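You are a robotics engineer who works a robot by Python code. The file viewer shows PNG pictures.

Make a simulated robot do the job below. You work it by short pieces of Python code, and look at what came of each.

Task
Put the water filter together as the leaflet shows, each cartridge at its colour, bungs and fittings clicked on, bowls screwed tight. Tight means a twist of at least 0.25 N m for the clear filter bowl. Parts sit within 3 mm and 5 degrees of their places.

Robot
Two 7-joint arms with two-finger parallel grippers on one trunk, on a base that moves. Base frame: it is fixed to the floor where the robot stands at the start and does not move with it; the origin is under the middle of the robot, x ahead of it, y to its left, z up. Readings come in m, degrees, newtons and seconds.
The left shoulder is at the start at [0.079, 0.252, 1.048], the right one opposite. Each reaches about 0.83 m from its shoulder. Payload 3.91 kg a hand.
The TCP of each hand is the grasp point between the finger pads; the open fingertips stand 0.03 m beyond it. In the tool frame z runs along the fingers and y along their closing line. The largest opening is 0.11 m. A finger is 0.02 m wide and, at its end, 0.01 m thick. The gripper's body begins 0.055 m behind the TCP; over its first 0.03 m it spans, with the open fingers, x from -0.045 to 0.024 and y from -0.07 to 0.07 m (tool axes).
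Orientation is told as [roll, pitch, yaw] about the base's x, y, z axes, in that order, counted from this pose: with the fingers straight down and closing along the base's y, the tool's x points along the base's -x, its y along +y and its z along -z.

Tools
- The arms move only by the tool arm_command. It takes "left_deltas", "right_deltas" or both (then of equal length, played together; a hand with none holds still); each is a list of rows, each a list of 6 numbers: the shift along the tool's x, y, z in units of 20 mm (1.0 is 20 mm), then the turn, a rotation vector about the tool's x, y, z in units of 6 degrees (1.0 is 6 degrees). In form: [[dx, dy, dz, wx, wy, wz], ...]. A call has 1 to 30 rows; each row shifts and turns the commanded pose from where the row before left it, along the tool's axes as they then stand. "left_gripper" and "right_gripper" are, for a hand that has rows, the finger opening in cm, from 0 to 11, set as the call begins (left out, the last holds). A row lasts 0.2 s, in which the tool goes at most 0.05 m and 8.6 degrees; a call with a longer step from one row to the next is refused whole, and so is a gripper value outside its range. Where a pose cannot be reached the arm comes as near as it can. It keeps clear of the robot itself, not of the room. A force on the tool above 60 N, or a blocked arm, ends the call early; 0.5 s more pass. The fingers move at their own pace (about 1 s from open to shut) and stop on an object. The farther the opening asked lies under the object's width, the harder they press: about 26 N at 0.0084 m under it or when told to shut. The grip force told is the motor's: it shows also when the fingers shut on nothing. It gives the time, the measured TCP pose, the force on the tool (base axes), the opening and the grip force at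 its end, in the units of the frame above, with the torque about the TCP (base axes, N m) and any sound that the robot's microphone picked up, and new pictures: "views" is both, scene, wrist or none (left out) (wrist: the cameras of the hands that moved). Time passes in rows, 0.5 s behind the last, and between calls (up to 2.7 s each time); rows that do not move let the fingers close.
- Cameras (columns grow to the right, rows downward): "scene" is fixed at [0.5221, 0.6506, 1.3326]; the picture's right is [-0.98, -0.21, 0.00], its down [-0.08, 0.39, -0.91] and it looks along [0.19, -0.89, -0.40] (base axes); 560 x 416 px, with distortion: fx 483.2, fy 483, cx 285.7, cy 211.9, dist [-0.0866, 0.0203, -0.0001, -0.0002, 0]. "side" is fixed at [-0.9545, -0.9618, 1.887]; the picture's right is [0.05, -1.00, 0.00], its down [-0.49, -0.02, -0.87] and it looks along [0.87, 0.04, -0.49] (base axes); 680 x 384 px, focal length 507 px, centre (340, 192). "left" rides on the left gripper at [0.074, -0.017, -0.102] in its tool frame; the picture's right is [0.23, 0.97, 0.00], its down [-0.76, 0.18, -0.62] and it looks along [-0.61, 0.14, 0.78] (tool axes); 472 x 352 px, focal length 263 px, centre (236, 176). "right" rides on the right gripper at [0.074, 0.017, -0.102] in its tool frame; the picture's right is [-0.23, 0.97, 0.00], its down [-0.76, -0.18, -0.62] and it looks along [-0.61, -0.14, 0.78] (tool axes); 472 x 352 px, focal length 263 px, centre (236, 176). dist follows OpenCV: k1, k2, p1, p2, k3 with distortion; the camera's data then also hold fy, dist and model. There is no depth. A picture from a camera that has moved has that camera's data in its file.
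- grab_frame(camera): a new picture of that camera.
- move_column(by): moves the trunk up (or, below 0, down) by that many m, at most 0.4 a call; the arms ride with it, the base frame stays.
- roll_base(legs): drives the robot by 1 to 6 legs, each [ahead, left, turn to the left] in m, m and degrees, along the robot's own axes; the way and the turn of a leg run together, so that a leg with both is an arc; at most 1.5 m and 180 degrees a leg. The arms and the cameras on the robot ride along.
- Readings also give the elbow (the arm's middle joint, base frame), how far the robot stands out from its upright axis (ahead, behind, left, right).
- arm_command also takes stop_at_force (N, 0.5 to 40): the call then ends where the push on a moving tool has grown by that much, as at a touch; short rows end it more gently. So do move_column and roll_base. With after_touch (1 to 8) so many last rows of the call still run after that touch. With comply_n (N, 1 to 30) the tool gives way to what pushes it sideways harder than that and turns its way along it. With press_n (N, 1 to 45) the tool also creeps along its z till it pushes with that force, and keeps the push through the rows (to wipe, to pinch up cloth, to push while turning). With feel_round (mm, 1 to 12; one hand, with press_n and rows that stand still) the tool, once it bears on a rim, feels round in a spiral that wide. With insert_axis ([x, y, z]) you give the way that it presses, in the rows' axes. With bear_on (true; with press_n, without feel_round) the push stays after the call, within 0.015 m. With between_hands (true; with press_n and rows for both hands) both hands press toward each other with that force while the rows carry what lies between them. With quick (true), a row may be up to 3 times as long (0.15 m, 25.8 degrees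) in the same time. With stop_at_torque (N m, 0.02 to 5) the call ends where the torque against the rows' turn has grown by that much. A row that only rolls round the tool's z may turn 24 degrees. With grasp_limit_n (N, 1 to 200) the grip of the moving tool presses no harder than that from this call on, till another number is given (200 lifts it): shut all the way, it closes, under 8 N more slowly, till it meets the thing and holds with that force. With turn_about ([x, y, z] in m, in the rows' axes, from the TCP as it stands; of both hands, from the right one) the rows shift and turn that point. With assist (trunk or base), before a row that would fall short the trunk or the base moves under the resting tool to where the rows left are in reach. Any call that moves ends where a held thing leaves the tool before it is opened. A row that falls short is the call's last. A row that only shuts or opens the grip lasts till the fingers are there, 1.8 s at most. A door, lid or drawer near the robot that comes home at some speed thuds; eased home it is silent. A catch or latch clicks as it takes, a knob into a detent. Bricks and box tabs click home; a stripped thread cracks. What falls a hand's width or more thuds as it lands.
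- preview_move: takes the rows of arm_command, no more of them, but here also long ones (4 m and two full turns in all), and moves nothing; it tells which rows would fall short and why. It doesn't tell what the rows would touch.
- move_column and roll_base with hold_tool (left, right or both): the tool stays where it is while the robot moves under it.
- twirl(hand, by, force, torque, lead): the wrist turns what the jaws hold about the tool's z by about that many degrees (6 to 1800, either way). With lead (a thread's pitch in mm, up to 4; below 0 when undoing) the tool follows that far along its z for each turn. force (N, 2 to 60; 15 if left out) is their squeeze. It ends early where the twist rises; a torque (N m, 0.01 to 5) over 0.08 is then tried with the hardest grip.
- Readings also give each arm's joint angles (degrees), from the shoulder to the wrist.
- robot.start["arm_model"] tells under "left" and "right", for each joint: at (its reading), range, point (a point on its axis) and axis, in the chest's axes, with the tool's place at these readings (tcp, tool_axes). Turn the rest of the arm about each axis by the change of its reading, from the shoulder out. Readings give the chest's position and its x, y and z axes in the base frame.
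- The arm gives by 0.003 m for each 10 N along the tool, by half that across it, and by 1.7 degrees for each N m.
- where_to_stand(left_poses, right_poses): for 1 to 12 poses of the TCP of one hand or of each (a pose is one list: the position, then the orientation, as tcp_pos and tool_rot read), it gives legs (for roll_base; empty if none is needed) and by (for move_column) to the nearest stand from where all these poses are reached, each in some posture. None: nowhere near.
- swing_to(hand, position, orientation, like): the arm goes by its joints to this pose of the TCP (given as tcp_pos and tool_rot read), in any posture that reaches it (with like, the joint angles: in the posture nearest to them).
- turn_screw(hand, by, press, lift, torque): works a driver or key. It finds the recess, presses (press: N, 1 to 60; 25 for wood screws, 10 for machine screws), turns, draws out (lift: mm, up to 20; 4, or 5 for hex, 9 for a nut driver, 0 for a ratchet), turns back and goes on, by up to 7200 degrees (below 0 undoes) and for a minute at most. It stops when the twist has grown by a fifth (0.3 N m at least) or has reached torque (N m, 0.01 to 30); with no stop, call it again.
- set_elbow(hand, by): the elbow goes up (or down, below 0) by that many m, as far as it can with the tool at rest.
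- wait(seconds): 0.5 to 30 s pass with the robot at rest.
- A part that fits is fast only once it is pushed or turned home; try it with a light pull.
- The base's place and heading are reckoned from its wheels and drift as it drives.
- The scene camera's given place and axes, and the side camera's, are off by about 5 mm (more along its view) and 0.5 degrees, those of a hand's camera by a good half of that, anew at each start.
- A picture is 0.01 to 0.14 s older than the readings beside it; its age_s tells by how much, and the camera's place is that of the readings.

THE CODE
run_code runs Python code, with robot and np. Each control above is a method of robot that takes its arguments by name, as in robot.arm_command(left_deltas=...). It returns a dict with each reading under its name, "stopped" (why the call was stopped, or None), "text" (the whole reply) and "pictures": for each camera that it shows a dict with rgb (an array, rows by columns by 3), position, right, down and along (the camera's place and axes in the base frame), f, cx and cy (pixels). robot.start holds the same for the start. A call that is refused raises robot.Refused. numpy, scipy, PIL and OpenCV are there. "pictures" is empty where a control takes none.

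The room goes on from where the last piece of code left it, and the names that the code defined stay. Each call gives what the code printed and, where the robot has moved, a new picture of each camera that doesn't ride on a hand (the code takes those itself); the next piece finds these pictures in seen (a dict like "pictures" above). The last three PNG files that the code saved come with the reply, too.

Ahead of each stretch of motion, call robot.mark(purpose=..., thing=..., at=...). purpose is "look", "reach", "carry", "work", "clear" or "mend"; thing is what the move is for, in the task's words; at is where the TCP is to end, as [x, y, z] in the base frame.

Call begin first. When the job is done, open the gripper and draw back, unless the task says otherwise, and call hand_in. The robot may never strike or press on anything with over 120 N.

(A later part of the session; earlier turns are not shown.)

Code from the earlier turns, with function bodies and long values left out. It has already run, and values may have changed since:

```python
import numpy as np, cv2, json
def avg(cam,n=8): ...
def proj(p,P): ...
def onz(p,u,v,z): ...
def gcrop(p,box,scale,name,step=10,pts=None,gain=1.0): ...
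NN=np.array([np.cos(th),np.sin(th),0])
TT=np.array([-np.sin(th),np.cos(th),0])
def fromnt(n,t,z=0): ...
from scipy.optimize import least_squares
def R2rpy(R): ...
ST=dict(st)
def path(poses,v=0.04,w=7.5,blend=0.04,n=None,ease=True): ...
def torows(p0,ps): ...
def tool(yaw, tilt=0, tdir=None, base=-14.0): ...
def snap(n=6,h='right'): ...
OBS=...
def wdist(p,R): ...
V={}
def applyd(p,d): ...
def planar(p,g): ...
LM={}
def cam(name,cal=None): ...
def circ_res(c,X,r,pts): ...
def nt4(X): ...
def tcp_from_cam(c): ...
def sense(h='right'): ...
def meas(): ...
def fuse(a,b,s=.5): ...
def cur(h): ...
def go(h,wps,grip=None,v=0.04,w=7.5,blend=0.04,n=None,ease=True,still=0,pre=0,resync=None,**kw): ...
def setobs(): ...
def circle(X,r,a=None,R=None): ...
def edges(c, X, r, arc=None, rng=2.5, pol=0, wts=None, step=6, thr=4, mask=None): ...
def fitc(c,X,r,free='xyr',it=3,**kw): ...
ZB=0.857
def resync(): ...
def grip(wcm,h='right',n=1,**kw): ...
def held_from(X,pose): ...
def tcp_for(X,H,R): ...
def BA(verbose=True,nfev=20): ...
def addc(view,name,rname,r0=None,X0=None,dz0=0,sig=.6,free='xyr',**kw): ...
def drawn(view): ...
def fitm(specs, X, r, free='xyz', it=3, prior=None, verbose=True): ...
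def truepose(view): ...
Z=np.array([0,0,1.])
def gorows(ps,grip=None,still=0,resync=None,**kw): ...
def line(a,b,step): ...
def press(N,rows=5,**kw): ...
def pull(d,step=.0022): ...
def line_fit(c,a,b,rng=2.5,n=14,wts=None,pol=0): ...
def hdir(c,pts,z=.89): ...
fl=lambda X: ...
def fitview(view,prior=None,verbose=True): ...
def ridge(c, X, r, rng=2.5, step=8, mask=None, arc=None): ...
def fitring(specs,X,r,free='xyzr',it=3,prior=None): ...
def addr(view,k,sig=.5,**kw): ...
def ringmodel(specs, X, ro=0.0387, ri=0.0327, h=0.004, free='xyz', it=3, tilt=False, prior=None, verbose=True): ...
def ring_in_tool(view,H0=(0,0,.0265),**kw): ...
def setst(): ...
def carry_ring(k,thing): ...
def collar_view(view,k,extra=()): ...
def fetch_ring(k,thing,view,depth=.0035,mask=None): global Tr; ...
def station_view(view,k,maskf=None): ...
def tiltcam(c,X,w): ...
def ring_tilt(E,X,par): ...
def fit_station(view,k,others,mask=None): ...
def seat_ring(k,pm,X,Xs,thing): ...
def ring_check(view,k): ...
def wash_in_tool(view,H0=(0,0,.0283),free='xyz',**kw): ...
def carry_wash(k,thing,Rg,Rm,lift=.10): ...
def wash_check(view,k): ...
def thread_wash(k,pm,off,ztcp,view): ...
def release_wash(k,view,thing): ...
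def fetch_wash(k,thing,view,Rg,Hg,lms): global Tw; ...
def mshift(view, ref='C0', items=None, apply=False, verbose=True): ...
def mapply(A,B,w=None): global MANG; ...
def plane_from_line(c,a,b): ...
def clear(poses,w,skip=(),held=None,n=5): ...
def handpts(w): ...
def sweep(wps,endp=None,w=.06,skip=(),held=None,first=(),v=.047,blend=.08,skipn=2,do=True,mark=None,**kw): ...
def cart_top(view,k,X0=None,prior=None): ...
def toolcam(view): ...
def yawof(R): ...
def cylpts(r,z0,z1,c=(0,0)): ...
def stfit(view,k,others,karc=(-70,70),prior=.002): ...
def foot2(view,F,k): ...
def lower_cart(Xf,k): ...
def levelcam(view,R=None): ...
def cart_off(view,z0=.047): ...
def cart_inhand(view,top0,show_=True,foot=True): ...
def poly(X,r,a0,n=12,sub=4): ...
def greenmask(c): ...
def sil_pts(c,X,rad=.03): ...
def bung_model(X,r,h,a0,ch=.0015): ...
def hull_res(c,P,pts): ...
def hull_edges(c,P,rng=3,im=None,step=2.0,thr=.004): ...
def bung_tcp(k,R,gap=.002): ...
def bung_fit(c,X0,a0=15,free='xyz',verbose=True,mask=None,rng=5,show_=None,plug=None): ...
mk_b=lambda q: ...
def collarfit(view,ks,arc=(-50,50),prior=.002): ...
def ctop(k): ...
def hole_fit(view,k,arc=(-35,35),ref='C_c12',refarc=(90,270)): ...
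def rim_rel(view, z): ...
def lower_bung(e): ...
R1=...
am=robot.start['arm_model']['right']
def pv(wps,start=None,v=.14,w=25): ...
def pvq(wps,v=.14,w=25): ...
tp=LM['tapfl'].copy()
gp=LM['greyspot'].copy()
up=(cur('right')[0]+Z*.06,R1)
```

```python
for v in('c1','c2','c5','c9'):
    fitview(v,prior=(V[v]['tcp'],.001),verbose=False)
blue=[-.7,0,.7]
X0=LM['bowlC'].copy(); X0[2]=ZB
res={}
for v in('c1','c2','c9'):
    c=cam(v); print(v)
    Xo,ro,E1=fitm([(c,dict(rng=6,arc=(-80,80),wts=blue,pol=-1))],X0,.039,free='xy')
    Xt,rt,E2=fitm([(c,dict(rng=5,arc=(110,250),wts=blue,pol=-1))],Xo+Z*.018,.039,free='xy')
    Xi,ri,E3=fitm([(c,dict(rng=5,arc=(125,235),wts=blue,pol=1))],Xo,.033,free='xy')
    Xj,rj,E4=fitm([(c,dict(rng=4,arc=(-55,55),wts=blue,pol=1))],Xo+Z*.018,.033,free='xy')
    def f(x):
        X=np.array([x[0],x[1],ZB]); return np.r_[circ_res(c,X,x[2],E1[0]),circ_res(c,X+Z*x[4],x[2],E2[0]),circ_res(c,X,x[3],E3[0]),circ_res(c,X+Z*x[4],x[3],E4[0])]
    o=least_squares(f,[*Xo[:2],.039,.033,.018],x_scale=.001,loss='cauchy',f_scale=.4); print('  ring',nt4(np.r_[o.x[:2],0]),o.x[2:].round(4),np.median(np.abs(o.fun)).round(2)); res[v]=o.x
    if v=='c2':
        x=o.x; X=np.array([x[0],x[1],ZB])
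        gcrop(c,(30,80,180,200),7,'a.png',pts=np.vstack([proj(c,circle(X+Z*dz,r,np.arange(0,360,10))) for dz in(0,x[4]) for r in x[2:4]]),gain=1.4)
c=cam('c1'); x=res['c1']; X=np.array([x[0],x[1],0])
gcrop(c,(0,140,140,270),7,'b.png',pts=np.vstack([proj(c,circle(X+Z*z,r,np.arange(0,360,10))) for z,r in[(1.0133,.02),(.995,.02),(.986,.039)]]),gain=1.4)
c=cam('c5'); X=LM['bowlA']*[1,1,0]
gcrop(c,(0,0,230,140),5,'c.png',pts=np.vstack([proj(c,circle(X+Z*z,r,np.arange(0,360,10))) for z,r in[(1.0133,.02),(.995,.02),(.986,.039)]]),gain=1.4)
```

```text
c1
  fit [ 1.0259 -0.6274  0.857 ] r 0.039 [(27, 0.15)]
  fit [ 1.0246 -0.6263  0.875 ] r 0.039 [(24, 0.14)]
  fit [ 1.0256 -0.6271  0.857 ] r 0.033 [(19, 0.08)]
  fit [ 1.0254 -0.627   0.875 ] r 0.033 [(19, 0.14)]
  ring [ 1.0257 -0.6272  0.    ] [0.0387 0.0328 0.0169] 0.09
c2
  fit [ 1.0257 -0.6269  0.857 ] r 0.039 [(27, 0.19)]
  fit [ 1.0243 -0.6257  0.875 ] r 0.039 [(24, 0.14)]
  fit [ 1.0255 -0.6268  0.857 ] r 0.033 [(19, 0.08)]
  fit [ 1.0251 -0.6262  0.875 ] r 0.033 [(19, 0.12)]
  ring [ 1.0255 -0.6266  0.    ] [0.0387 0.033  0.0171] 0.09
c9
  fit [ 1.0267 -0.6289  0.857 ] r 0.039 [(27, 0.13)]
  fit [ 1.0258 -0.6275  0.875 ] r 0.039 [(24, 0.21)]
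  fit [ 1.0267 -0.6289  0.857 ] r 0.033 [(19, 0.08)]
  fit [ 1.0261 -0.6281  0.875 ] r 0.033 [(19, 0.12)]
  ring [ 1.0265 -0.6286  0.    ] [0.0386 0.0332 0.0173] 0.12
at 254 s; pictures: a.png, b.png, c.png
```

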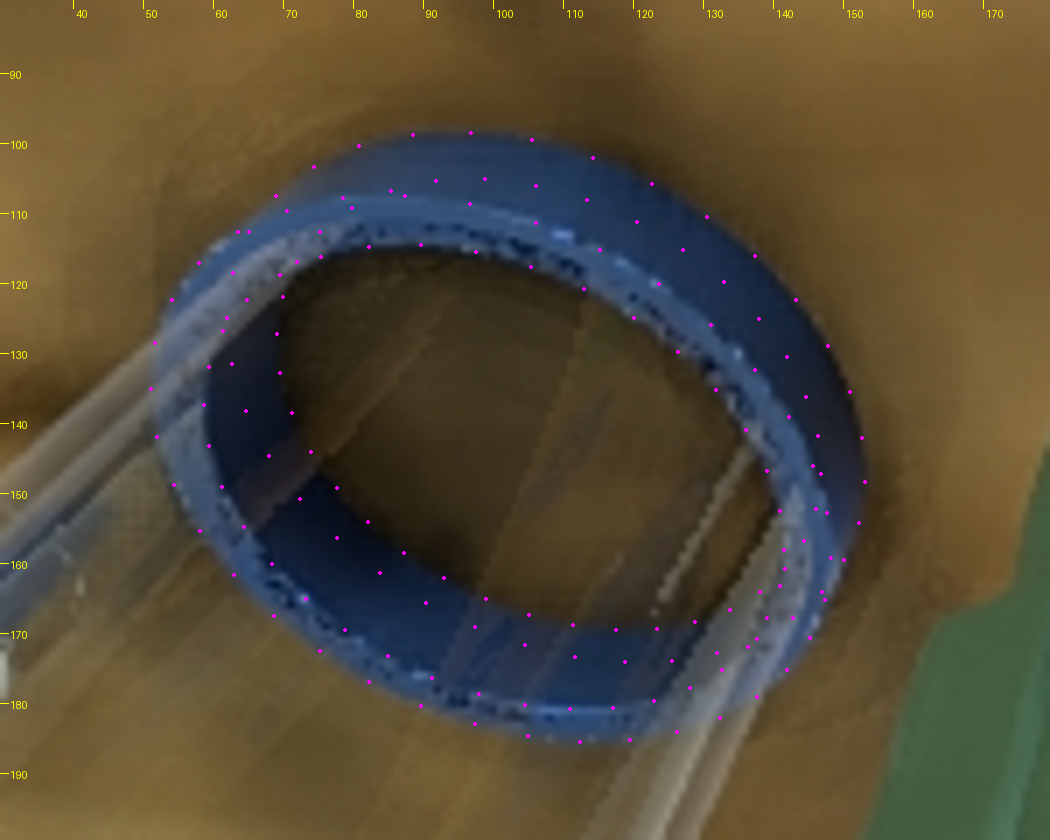

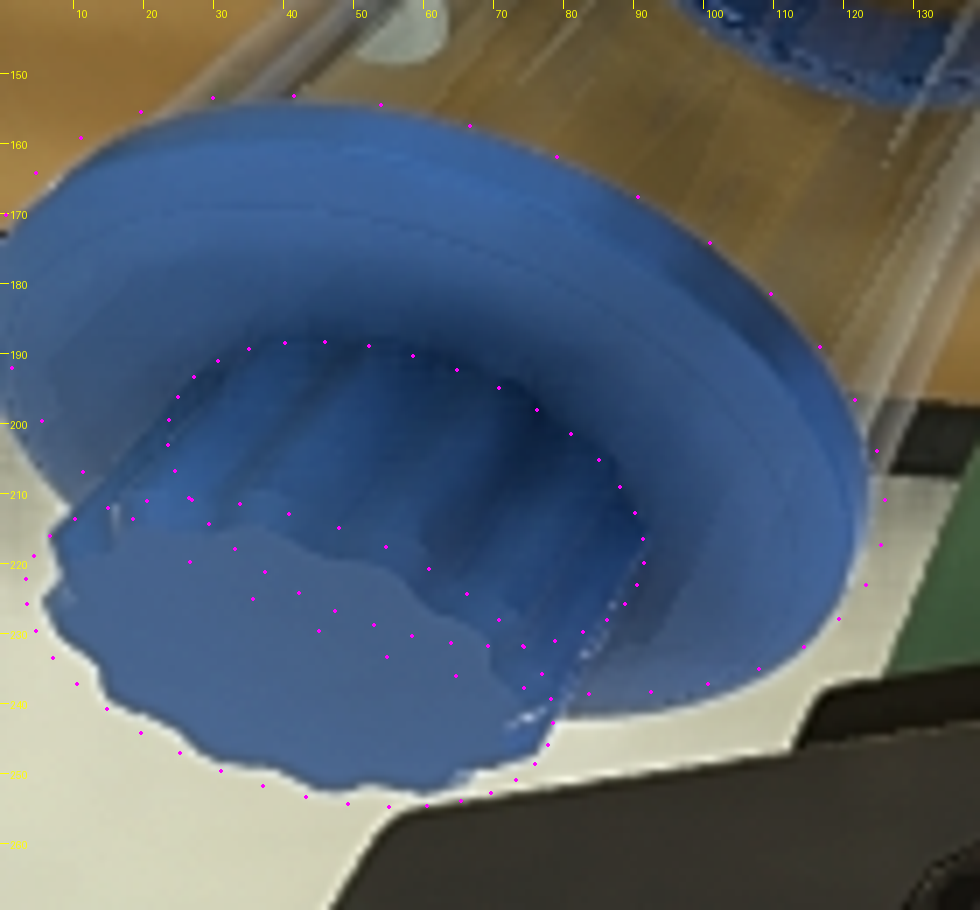

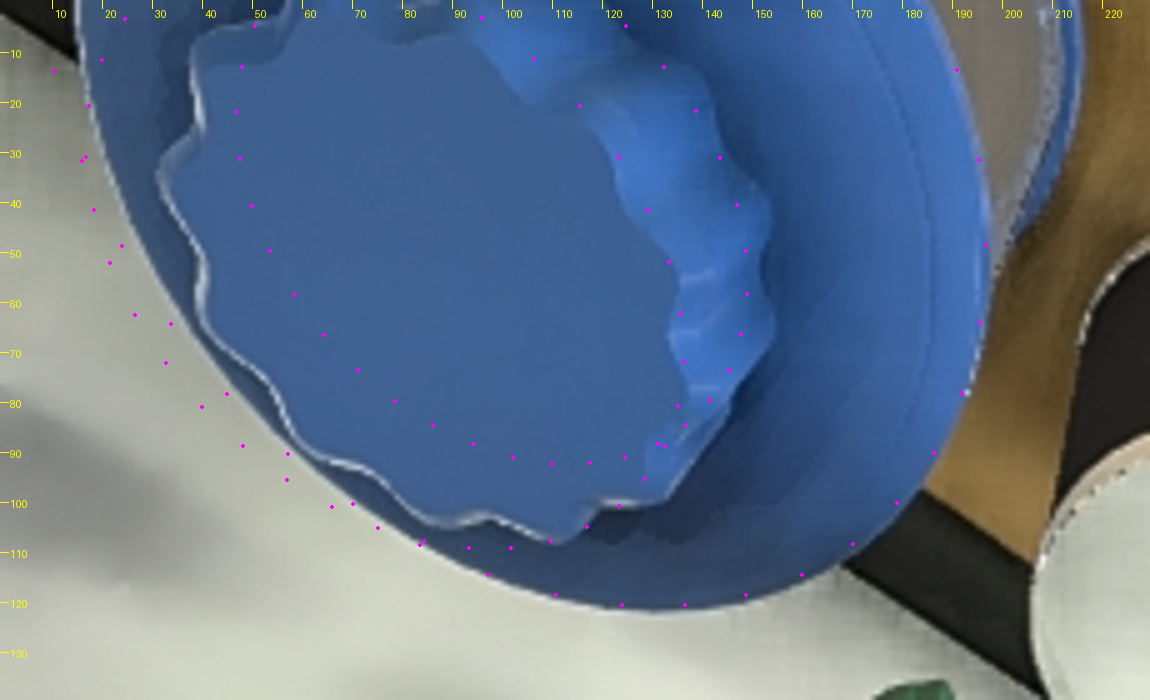

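```python
RO,RI,RH=.0387,.033,.017
def lobes(c,uv,z=1.012):
    W=np.array([onz(c,u,v,z) for u,v in uv]); 
    o=least_squares(lambda x:np.hypot(W[:,0]-x[0],W[:,1]-x[1])-x[2],[*W.mean(0)[:2],.019]); d=W-np.r_[o.x[:2],z]
    a=np.degrees(np.arctan2(d@TT,d@NN)); m=np.angle(np.exp(1j*np.radians(a*12)).mean(),deg=True)/12
    print(nt4(np.r_[o.x[:2],z]),o.x[2].round(4),a.round(0),'lobe at',m.round(1))
lobes(cam('c5'),[(34,35),(41,64),(61,90),(88,104),(111,107),(131,98),(139,80),(135,56),(120,25),(93,7),(40,10)])
lobes(cam('c1'),[(7,225),(15,239),(29,248.5),(46,252),(61,252.5),(72,247.5),(69,232),(55,220),(37,215)])
pA=LM['bowlA'].copy(); pA[2]=1.028
for yp in(0,60,90):
  for ys in(120,150,180,210):
    ps_=LM['sp1'].copy(); ps_[2]=1.194
    t=pvq([(cur('right')[0]+Z*.04,R1),(fromnt(.9,-.15,1.1),tool(yp*.6)),(pA+Z*.04,tool(yp)),(pA,tool(yp)),(fromnt(.98,-.2,1.14),tool(yp+(ys-yp)*.3)),(fromnt(.8,.2,1.2),tool(yp+(ys-yp)*.85)),(ps_,tool(ys)),(ps_-Z*.12,tool(ys))],v=.14,w=25)
    print(yp,ys,t[:200])
```

```text
[ 1.0835 -0.4134  1.012 ] 0.0183 [ -79.  -47.  -14.   19.   48.   79.  106.  134.  167. -165. -107.] lobe at -14.5
[ 1.0278 -0.6291  1.012 ] 0.0183 [-113.  -70.  -39.   -9.   21.   54.  105.  140.  169.] lobe at -10.1
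0 120 every row is in reach
0 150 every row is in reach
0 180 every row is in reach
0 210 every row is in reach
60 120 every row is in reach
60 150 every row is in reach
60 180 every row is in reach
60 210 every row is in reach
90 120 every row is in reach
90 150 every row is in reach
90 180 every row is in reach
90 210 every row is in reach
at 254 s; pictures: scene, side
```

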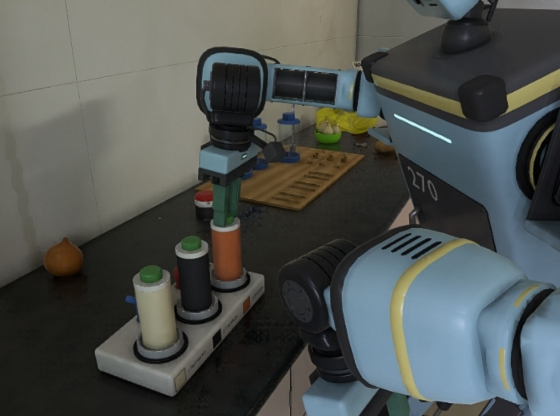

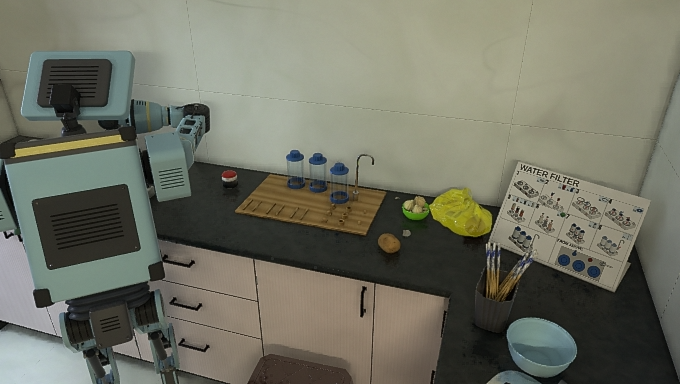

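```python
p,R=cur('right'); o=gorows([(p-Z*.0012,R)],resync=True)
p,R=cur('right')
robot.mark(purpose='clear',thing='green bung',at=fl(p+Z*.04))
o=grip(5.0)
OBS['c3b']=(*nt4(LM['sp3'])[:2],.015,1.017)
KT=1.012; KR=.0193
Rg=tool(60,0)
LM['bowlA']=fromnt(1.0838,-.4155,KT)
tg=LM['bowlA']+Z*.016
pre=(LM['bowlA']+Z*.043,Rg)
first=[(p+Z*.012,R)]
wps=[(p+Z*.045,R),(fromnt(0.90,-0.12,1.095),tool(32,2)),(fromnt(1.065,-0.385,1.09),tool(58)),(pre[0]+Z*.012,Rg)]
o=sweep(wps,pre,w=.05,first=first,blend=.05,skipn=1,v=.049,mark=('reach','clear filter bowl',tg))
if o:
    V['k1']=snap()
    gcrop(cam('k1'),(0,0,472,352),2,'b.png',step=40)
```

```text
right t 254.4 pos [0.7616, -0.0286, 1.0395] rot [0.1, -7.3, -8.9] F [0.2, -0.4, -3.0] T [0.03, -0.11, 0.0] w 0.0285 gf 25.9 q [117.2, 29.5, -85.0, 113.9, 89.7, -98.6, 119.7] stopped: None
  >> right joints allow a turn about the tool's z of: [50.0, -290.0]
  rows 1 read-cmd [ 0.3 -0.9 -0.6] [ 0.06 -0.3   0.05] nt [0.7463 0.1558 1.0393]
right t 255.0 pos [0.7615, -0.0286, 1.0399] rot [0.1, -7.3, -8.9] F [-0.3, 0.4, 0.2] T [-0.03, -0.02, 0.02] w 0.0502 gf 0.1 q [117.2, 29.5, -85.0, 113.9, 89.7, -98.6, 119.7] stopped: None
  >> right joints allow a turn about the tool's z of: [50.0, -290.0]
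clear [(('finger', 'bowlAk'), 0.0107), (('body', 'wall'), 0.0128), (('wrist', 'wall'), 0.0199), (('finger', 'c3b'), 0.0236), (('finger', 'bowlA'), 0.029)]
19 every row is in reach
right t 259.1 pos [0.949, -0.6649, 1.0552] rot [0.1, -0.3, 45.7] F [-0.4, 0.0, 0.8] T [0.06, 0.01, 0.02] w 0.0502 gf 0.0 q [103.4, 93.2, -66.5, 65.1, 84.9, -102.4, -47.6] stopped: None
  >> right joints allow a turn about the tool's z of: [220.0, -120.0]
  rows 19 read-cmd [-1.6 -0.3  1. ] [ 0.33 -0.15 -0.22] nt [ 1.0822 -0.4158  1.056 ]
at 259 s; pictures: scene, side, b.png
```

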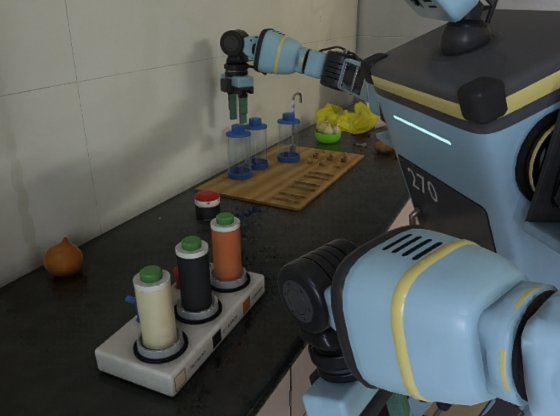

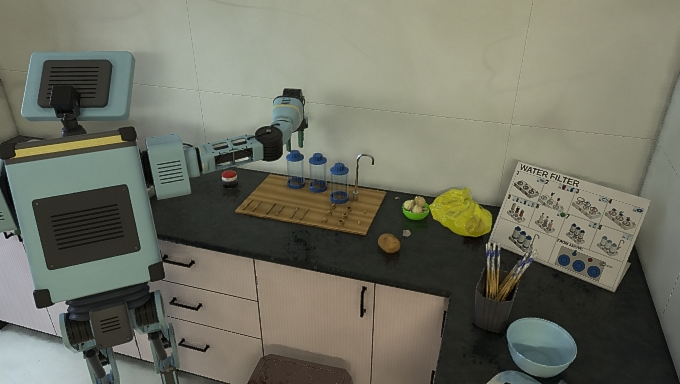

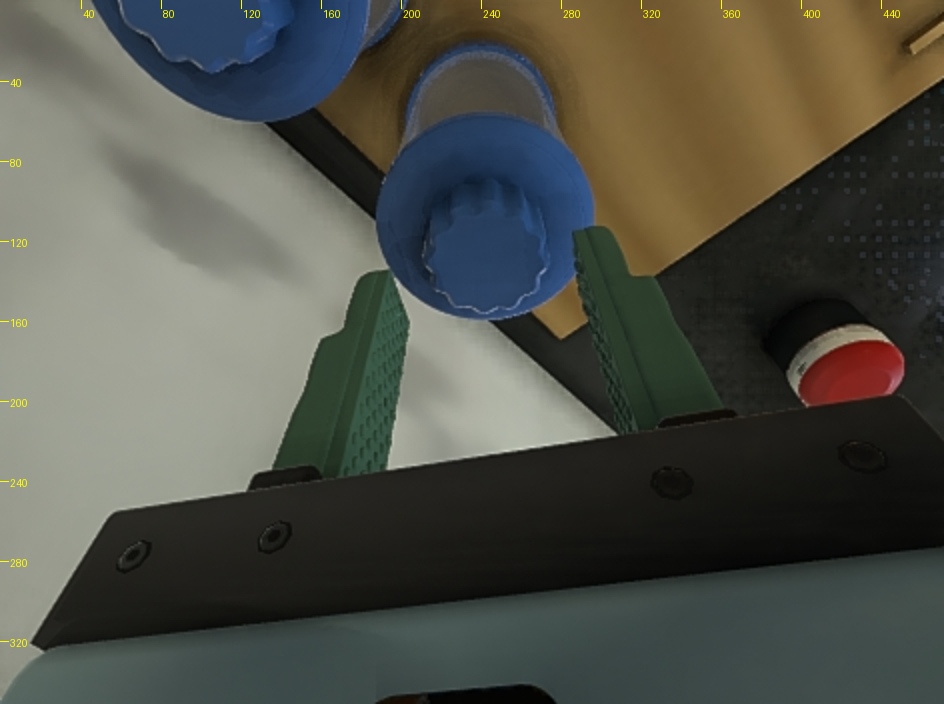

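```python
lc=levelcam('k1',fuse(meas(),sense())[1]); zt=1.0556
Xr,r,E1=fitm([(lc,dict(rng=5,arc=(-70,70),wts=blue,pol=-1))],np.array([0,0,ZB-zt]),RO,free='xy')
Xf1,r,E2=fitm([(lc,dict(rng=6,arc=(-60,60),wts=blue,pol=-1))],np.r_[Xr[:2],.986-zt],.0385,free='xy')
Xf2,r,E3=fitm([(lc,dict(rng=6,arc=(115,245),wts=blue,pol=-1))],np.r_[Xr[:2],.990-zt],.0385,free='xy')
E4=edges(lc,np.r_[Xr[:2],.988-zt],.0385,arc=[(-110,-70),(70,110)],rng=4,wts=blue,pol=-1,mask=lambda q:not(q[0]>285 and q[1]>108))
def f(x): 
    return np.r_[circ_res(lc,np.r_[x[:2],ZB-zt],RO,E1[0]),circ_res(lc,np.r_[x[:2],x[3]],x[2],E2[0]),circ_res(lc,np.r_[x[:2],x[4]],x[2],E3[0])]
o=least_squares(f,[*Xr[:2],.0385,.986-zt,.99-zt],x_scale=.001,loss='cauchy',f_scale=.4); x=o.x
print(nt4(np.r_[x[:2],0])*1000,x[2],x[3:]+zt,np.median(np.abs(o.fun)))
K=np.vstack([circle(np.r_[x[:2],z-zt],r,np.arange(0,360,30)+15-14) for z,r in[(1.012,.0183),(1.0105,.0196),(.994,.0196)]])
gcrop(lc,(180,10,310,170),6,'a.png',pts=np.vstack([E1[0],E2[0],E3[0],proj(lc,K)]),gain=1.3)
```

```text
fit [ 0.0019  0.004  -0.1986] r 0.0387 [(24, 0.39)]
  fit [ 0.0022  0.0032 -0.0696] r 0.0385 [(21, 0.62)]
  fit [-0.0008  0.0011 -0.0656] r 0.0385 [(21, 0.31)]
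[2.1 3.6 0. ] 0.037814721210012225 [0.98083477 0.98583063] 0.19316929180898523
at 259 s; pictures: a.png
```

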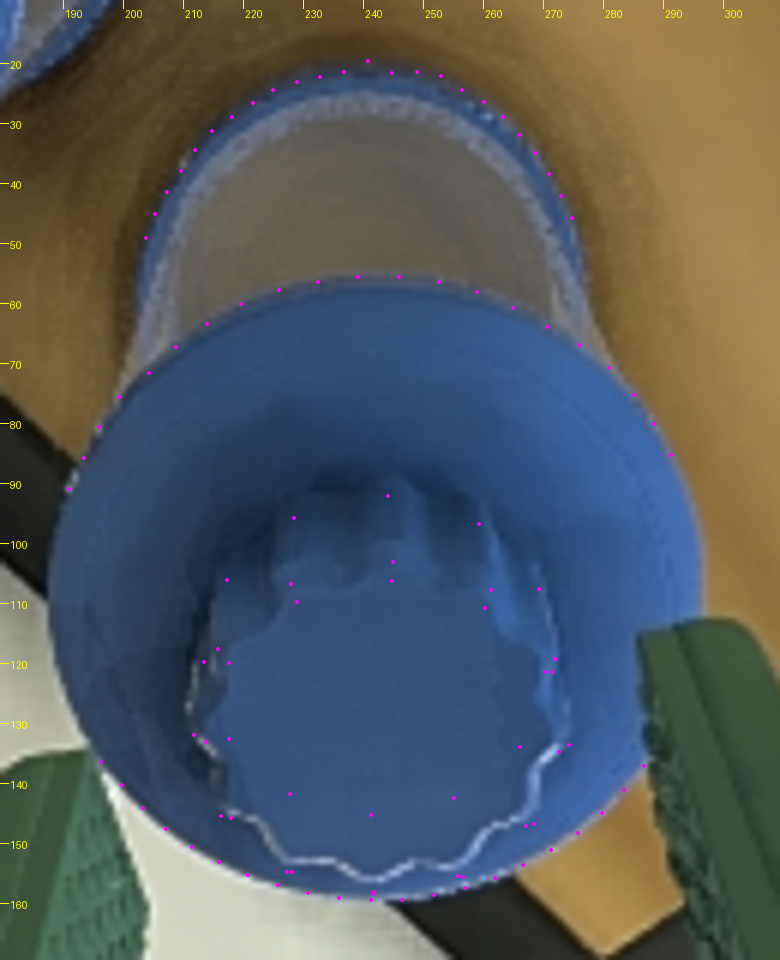

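```python
uv=np.array([(211.5,131),(216,144.5),(227.5,153),(241.5,156),(255,153.5),(268,144.5),(273,132)])
for z in(1.009,1.0105,1.012): lobes(lc,uv,z-zt)
Xr,r,E1=fitm([(lc,dict(rng=3,arc=(-70,70),wts=[-.5,-.5,.5],pol=-1))],fromnt(.0012,.0022,ZB-zt),RO,free='xy')
p,R=cur('right')
d=fromnt(.0011,.0019,1.028-zt)
ps=path([(p,R),(p+d*[1,1,.35],R),(p+d,R)],v=.011,blend=.005)
o=gorows(ps); o=grip(0)
V['k2']=snap(); V['C_k2']=avg('scene',8)
gcrop(cam('k2'),(160,0,330,220),4.5,'a.png',gain=1.3)
```

```text
[ 0.002   0.0027 -0.0466] 0.0196 [-42. -12.  17.  46.  74. 106. 134.] lobe at -14.0
[ 0.0014  0.002  -0.0451] 0.0194 [-42. -12.  17.  46.  74. 106. 134.] lobe at -14.0
[ 0.0009  0.0014 -0.0436] 0.0192 [-42. -12.  17.  46.  74. 106. 134.] lobe at -14.0
  fit [ 0.0019  0.0027 -0.1986] r 0.0387 [(23, 0.49)]
right t 260.2 pos [0.9529, -0.6636, 1.0268] rot [0.1, -0.3, 45.7] F [0.2, 0.1, -0.8] T [-0.02, 0.01, 0.01] w 0.0502 gf 0.1 q [100.3, 93.8, -69.6, 65.8, 87.9, -97.0, -47.0] stopped: None
  >> right joints allow a turn about the tool's z of: [210.0, -120.0]
  rows 4 read-cmd [ 0.4  0.1 -0.7] [ 0.21 -0.12 -0.26] nt [ 1.0853 -0.4135  1.0267]
right t 261.2 pos [0.9528, -0.6634, 1.0269] rot [0.1, -0.3, 45.7] F [0.0, 1.1, 0.7] T [0.01, 0.0, 0.03] w 0.039 gf 25.8 q [100.3, 93.9, -69.6, 65.9, 87.9, -96.9, -46.9] stopped: None
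  >> right joints allow a turn about the tool's z of: [210.0, -120.0]
at 261 s; pictures: scene, side, a.png
```

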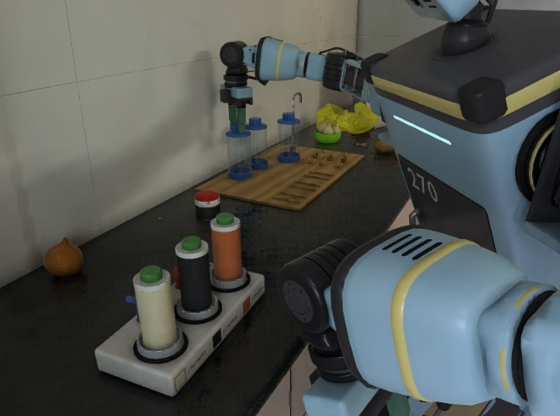

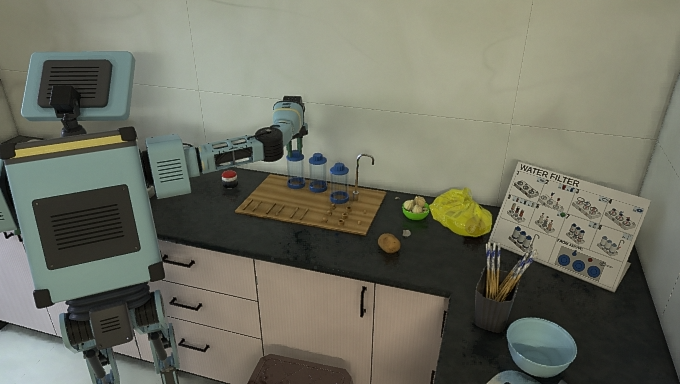

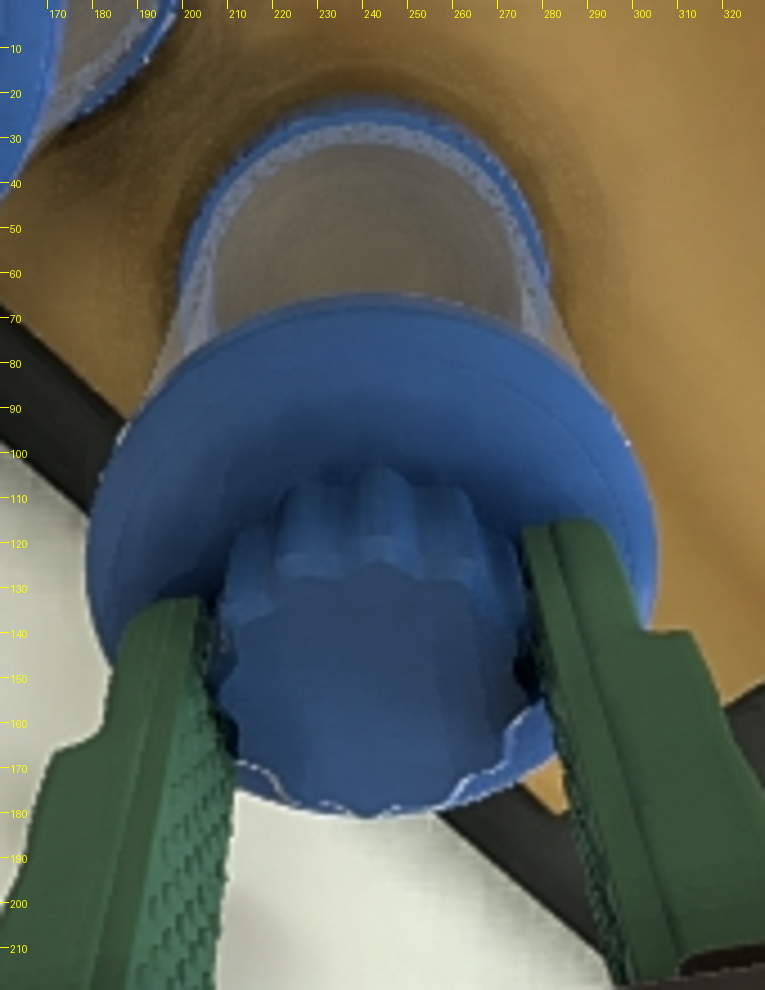

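```python
lc2=levelcam('k2',fuse(meas(),sense())[1]); z2=1.0268
def ringfit(lc,z,X0=(0,0)):
    Xt,r,E1=fitm([(lc,dict(rng=4,arc=(-75,75),wts=[0,.3,1],pol=-1))],np.r_[X0,z+RH],RO,free='xy',verbose=False)
    e=circ_res(lc,Xt,RO,E1[0]); print('ring top',(nt4(Xt)*1000).round(1),len(e),np.median(np.abs(e)).round(2)); return Xt,E1[0]
Xa,Ea=ringfit(lc,ZB-zt,fromnt(.001,.002)[:2]); Xb_,Eb=ringfit(lc2,ZB-z2)
En=[];Ef=[]
for l,z,X in((lc,zt,Xa),(lc2,z2,Xb_)):
    En.append(fitm([(l,dict(rng=6,arc=(-60,60),wts=blue,pol=-1))],np.r_[X[:2],.983-z],.038,free='xy',verbose=False)[2][0])
    Ef.append(fitm([(l,dict(rng=6,arc=[(115,245)] if l is lc else [(150,170),(190,210)],wts=blue,pol=-1))],np.r_[X[:2],.988-z],.038,free='y',verbose=False)[2][0])
def f(x):
    out=[]
    for l,z,X,en,ef,er in((lc,zt,x[0:2],En[0],Ef[0],Ea),(lc2,z2,x[2:4],En[1],Ef[1],Eb)):
        out+=[circ_res(l,np.r_[X,ZB+RH-z],RO,er),circ_res(l,np.r_[X,x[5]-z],x[4],en),circ_res(l,np.r_[X,x[6]-z],x[4],ef)]
    return np.concatenate(out)
o=least_squares(f,[*Xa[:2],*Xb_[:2],.038,.983,.988],x_scale=.001,loss='cauchy',f_scale=.4); x=o.x
print(nt4(np.r_[x[:2],0])*1000,nt4(np.r_[x[2:4],0])*1000,x[4:].round(4),np.median(np.abs(o.fun)))
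Rm=fuse(meas(),sense())[1]
print('tool frame',(Rm.T@np.r_[x[2:4],x[5]-z2]*1000).round(1),(Rm.T@np.r_[x[2:4],ZB-z2]*1000).round(1))
K=np.vstack([circle(np.r_[x[2:4],z-z2],r,np.arange(0,360,30)+15-14) for z,r in[(1.0105,.0185),(1.0085,.0202),(.992,.0202)]])
gcrop(lc2,(160,0,330,220),4.5,'a.png',pts=np.vstack([Eb,En[1],Ef[1],proj(lc2,K)]),gain=1.3)
```

```text
ring top [   1.2    2.7 -181.6] 26 0.15
ring top [-9.000e-01  1.000e-01 -1.528e+02] 26 0.25
[1.3 2.6 0. ] [-0.3 -0.1  0. ] [0.0371 0.9832 0.9889] 0.30176781455838503
tool frame [ 0.4  0.2 43.6] [9.000e-01 1.000e-01 1.698e+02]
at 261 s; pictures: a.png
```

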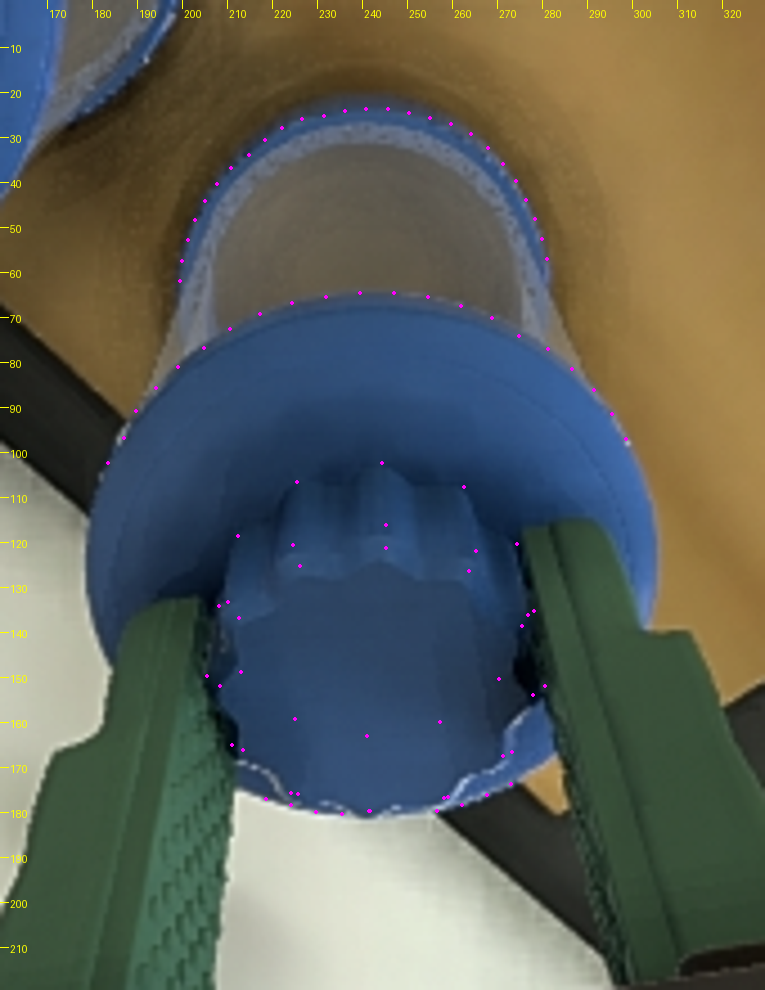

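```python
Hr=np.array([.0008,.0001,.1698])
heldk=np.vstack([circle(np.array([0,0,z]),RO,np.arange(0,360,15)) for z in np.linspace(.04,.1698,8)])
for k in('bowlA','bowlAk'): OBS.pop(k,None)
R1=tool(180,0)
T=LM['sp1'].copy(); T[2]=1.0255
endp=(tcp_for(T,Hr,R1)-NN*.001,R1); print(nt4(endp[0]))
p0=cur('right')
first=[(p0[0]+Z*.010,Rg)]
wps=[(fromnt(1.075,-0.39,1.07),tool(63)),(fromnt(0.98,-0.17,1.14),tool(95)),(fromnt(0.83,0.10,1.20),tool(145)),(fromnt(0.765,0.29,1.20),tool(174)),(endp[0]+fromnt(.003,-.011,.001),R1)]
o=sweep(wps,endp,w=.039,held=heldk,first=first,blend=.08,v=.047,mark=('carry','clear filter bowl',np.r_[endp[0][:2],1.075]))
if o:
    V['k3']=snap(); V['C_k3']=avg('scene',10)
    gcrop(cam('k3'),(0,0,472,352),2,'a.png',step=40)
    gcrop(cam('C_k3'),(60,100,280,380),3.5,'b.png',step=20,gain=1.4)
```

```text
[0.7392 0.3526 1.1953]
clear [(('held', 'c1b'), 0.0105), (('held', 'c2b'), 0.0119), (('held', 'c3b'), 0.0132), (('body', 'wall'), 0.019), (('held', 'c1'), 0.0207)]
23 every row is in reach
right t 266.3 pos [0.8034, 0.1635, 1.1956] rot [0.1, 0.1, 166.0] F [0.3, 0.2, -2.7] T [0.0, 0.02, 0.04] w 0.0387 gf 26.0 q [134.6, -11.1, -86.1, 37.4, 103.4, -106.4, -88.2] stopped: None
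  >> right joints allow a turn about the tool's z of: [0.0, -80.0]
  rows 23 read-cmd [0.  0.  1.1] [-0.14 -0.12  0.04] nt [0.7392 0.3527 1.1964]
at 266 s; pictures: scene, side, a.png, b.png
```

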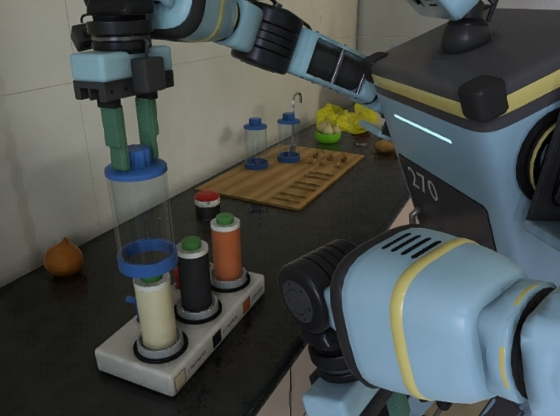

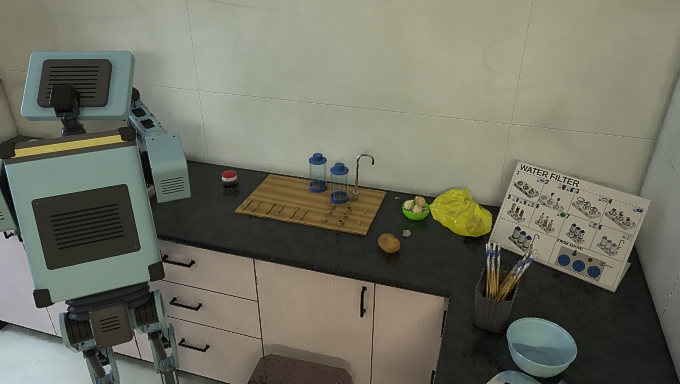

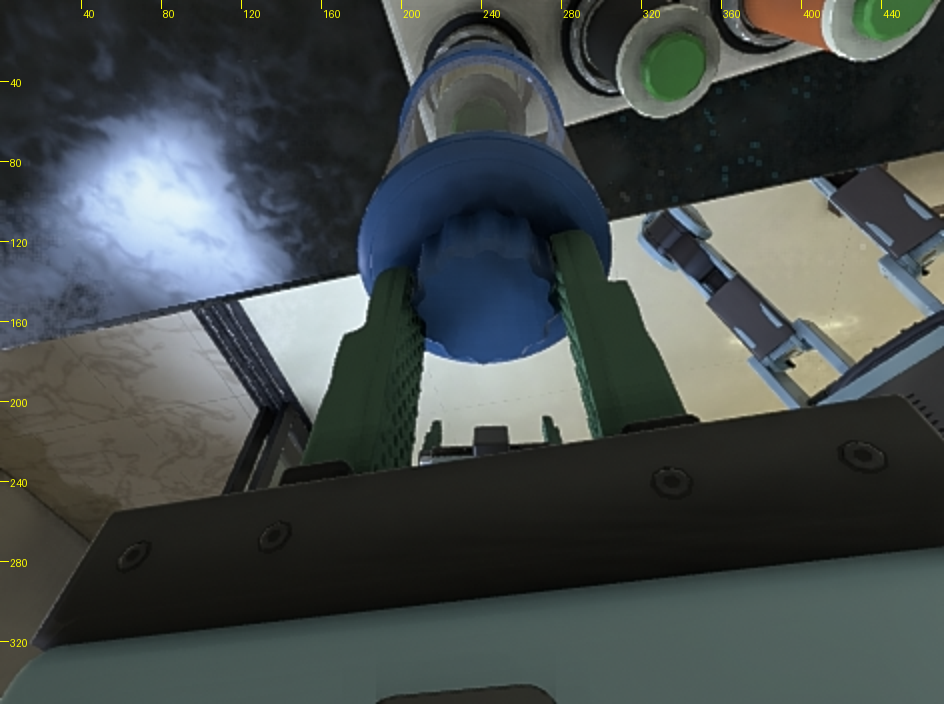

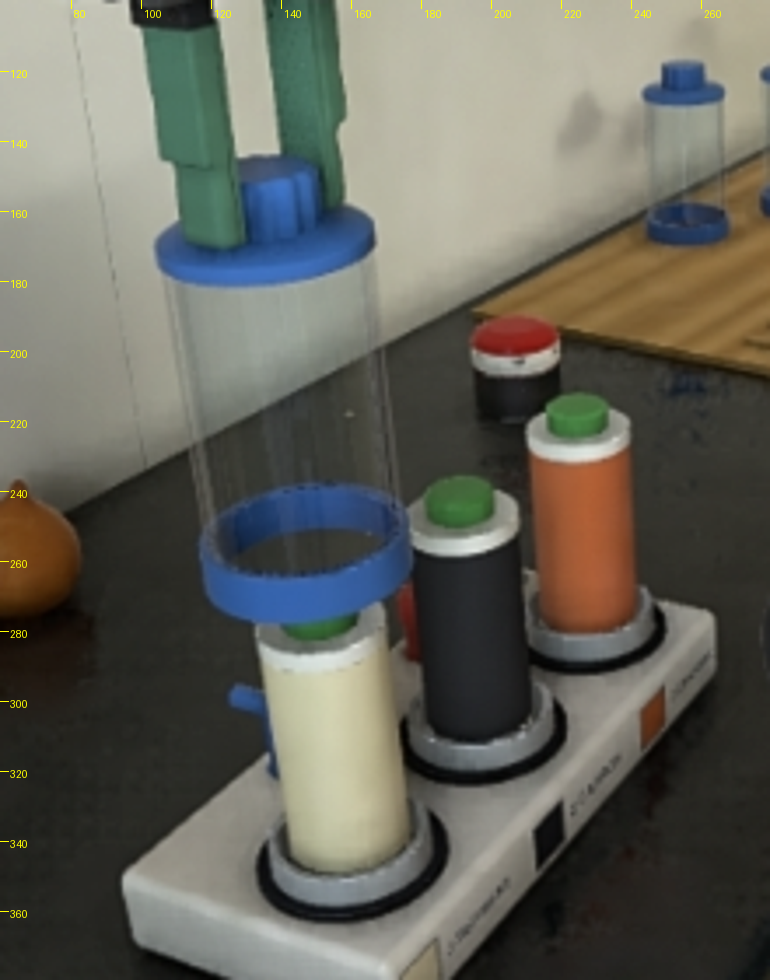

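```python
def bowl_scene(view,Xr,show_=None,far=True,sz=.002):
    c=cam(view); X=np.array(Xr,float); z0=X[2]
    for it in range(3):
        rg=4 if it==0 else 1.75
        e1=edges(c,X,RO,arc=(-85,85),rng=rg,wts=blue,pol=-1)
        e2=edges(c,X+Z*RH,RO,arc=[(95,130),(230,265)] if not far else (95,265),rng=rg,wts=blue,pol=-1)
        o=least_squares(lambda x:np.r_[circ_res(c,x,RO,e1),circ_res(c,x+Z*RH,RO,e2),(x[2]-z0)/sz*3],X,x_scale=.001,loss='soft_l1',f_scale=.4); X=o.x
    print('scene ring',nt4(X),len(e1),len(e2),np.median(np.abs(o.fun)).round(2))
    if show_:
        q=proj(c,X)[0].astype(int); gcrop(c,(q[0]-42,q[1]-40,q[0]+42,q[1]+35),11,show_,pts=np.vstack([proj(c,circle(X,RO,np.arange(0,360,12))),proj(c,circle(X+Z*RH,RO,np.arange(0,360,12)))]),gain=1.4)
    return X
def flange_scene(view,Xf):
    c=cam(view); X=np.array(Xf,float); z0=X[2]
    for it in range(3):
        rg=4 if it==0 else 1.75
        e1=edges(c,X,.0378,arc=(-95,95),rng=rg,wts=blue,pol=-1)
        o=least_squares(lambda x:np.r_[circ_res(c,x,.0378,e1),(x[2]-z0)/.0002],X,x_scale=.001,loss='soft_l1',f_scale=.4); X=o.x
    print('scene flange',nt4(X),len(e1),np.median(np.abs(o.fun)).round(2)); return X
pm=fuse(meas(),sense())
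Xr=bowl_scene('C_k3',pm[0]+pm[1]@Hr,'a.png'); print((nt4(Xr-LM['sp1'])*1000).round(1))
Xf=flange_scene('C_k3',Xr+Z*.126)
lc=levelcam('k3',pm[1]); Xt,E=ringfit(lc,-.1698); print(pm[1].T@Xt*1000)
p,R=cur('right')
e=Xr-LM['sp1']; e[2]=0
tgt=(p-e*.7-Z*(Xr[2]-.914),R); print(nt4(tgt[0]))
if np.linalg.norm(e)<.005:
    ps=path([(p,R),(tgt[0]+Z*.008,R)],v=.022)+line((tgt[0]+Z*.008,R),tgt,.004)
    t=robot.preview_move(right_deltas=torows(cur('right'),ps))['text']; print(t)
    if 'every' in t:
        o=gorows(ps)
        V['k4']=snap(); V['C_k4']=avg('scene',10)
        gcrop(cam('k4'),(0,0,472,352),2,'c.png',step=40)
        pm=fuse(meas(),sense()); Xr=bowl_scene('C_k4',pm[0]+pm[1]@Hr,'b.png',far=False); print((nt4(Xr-LM['sp1'])*1000).round(1))
```

```text
scene ring [0.7439 0.3512 1.0259] 29 26 0.18
[  2.9  -1.4 111. ]
scene flange [0.7469 0.3489 1.1519] 32 0.26
ring top [  -0.8    0.9 -152.8] 24 0.37
[ -1.1657394   -1.22956567 152.79537567]
[0.7371 0.3536 1.0834]
every row is in reach
right t 268.2 pos [0.8016, 0.1661, 1.0832] rot [0.1, 0.1, 166.0] F [0.7, 0.2, -2.1] T [0.0, -0.01, -0.03] w 0.0387 gf 26.0 q [125.1, -4.8, -89.8, 54.2, 99.8, -96.3, -79.8] stopped: None
  >> right joints allow a turn about the tool's z of: [260.0, -90.0]
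  rows 8 read-cmd [0.2 0.9 0.3] [-0.13 -0.12  0.07] nt [0.7374 0.3545 1.0837]
scene ring [0.744  0.3506 0.9138] 29 4 0.14
[ 3.  -1.9 -1. ]
at 268 s; pictures: scene, side, a.png, c.png, b.png
```

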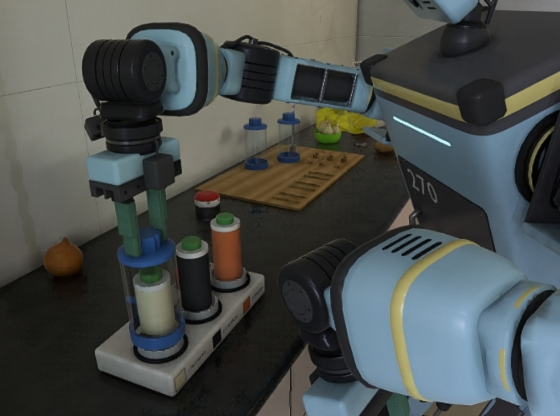

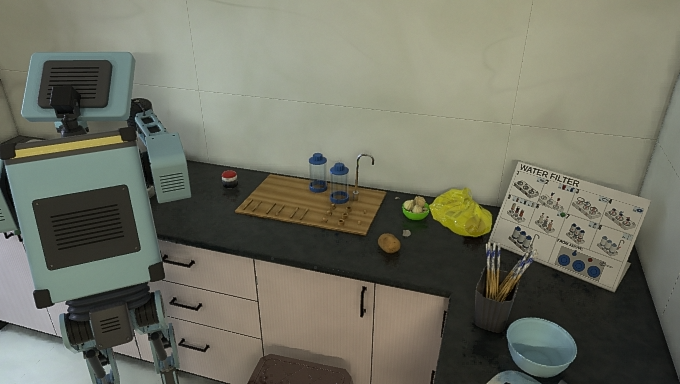

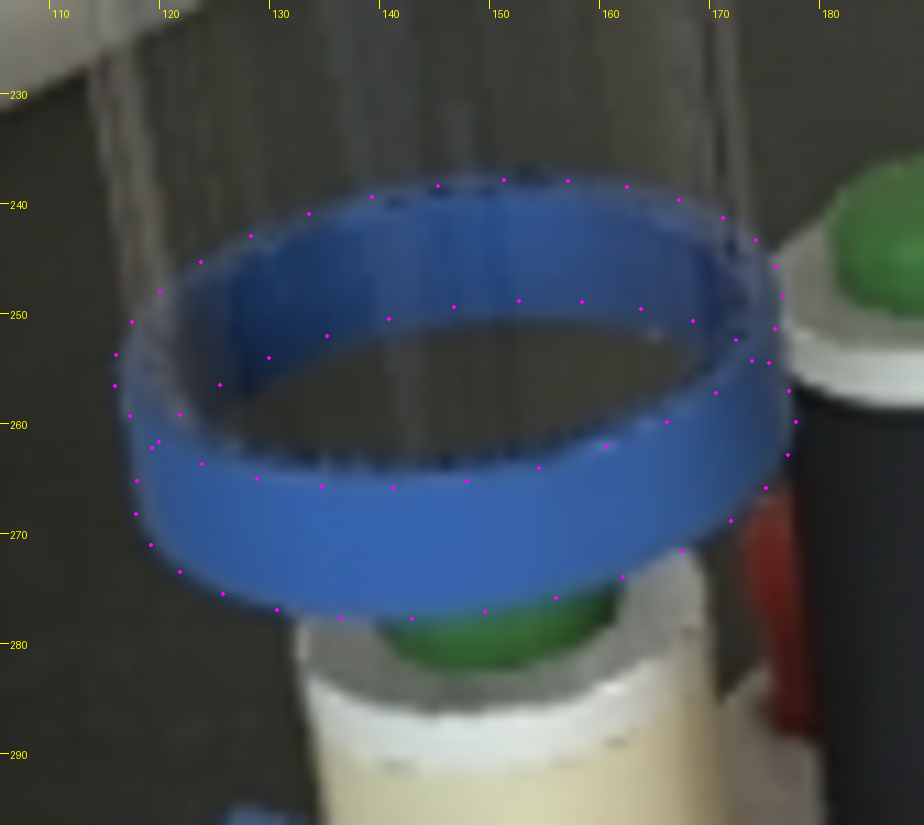

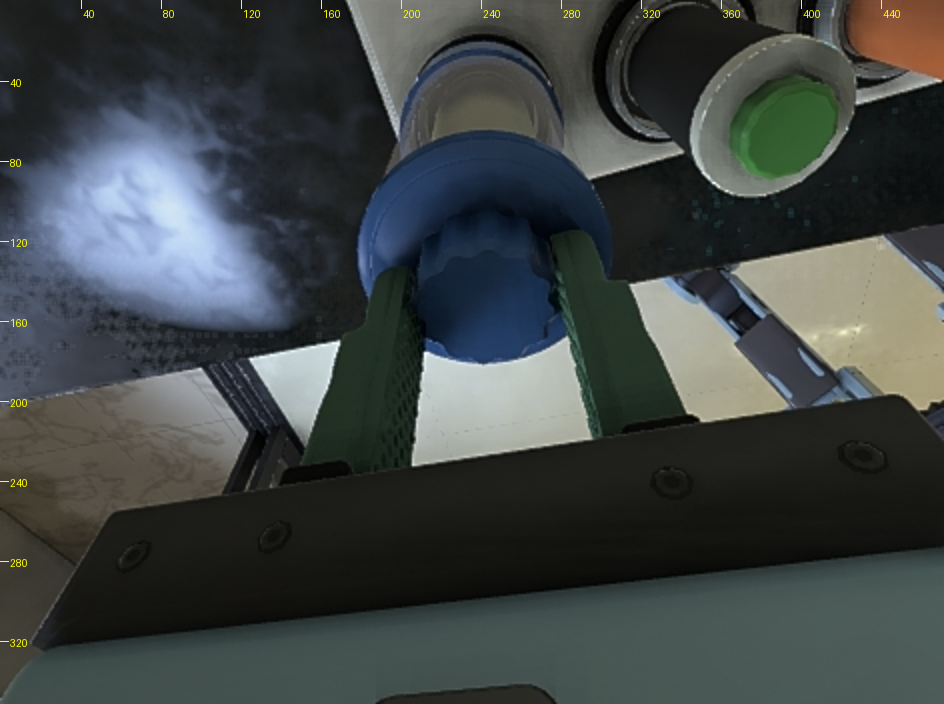

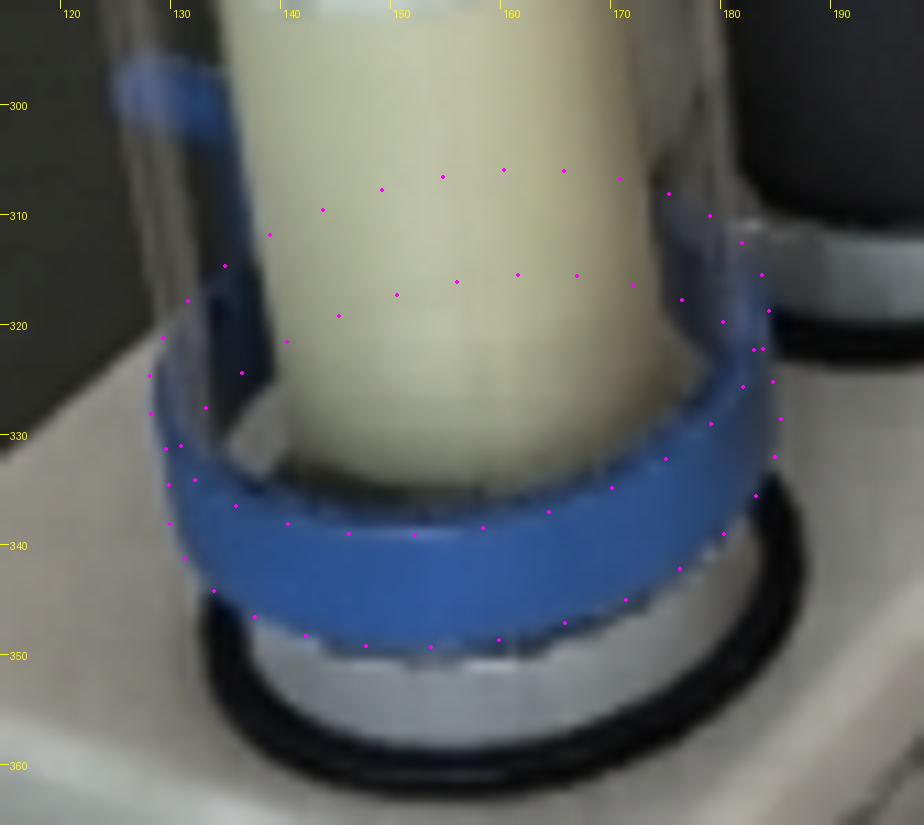

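```python
lc=levelcam('k4',pm[1])
gcrop(lc,(185,0,385,90),6,'a.png',gain=1.6)
gcrop(levelcam('k2'),(185,0,385,90),6,'b.png',gain=1.6)
print(nt4(pm[0]))
```

```text
[0.7374 0.3545 1.0837]
at 268 s; pictures: a.png, b.png
```

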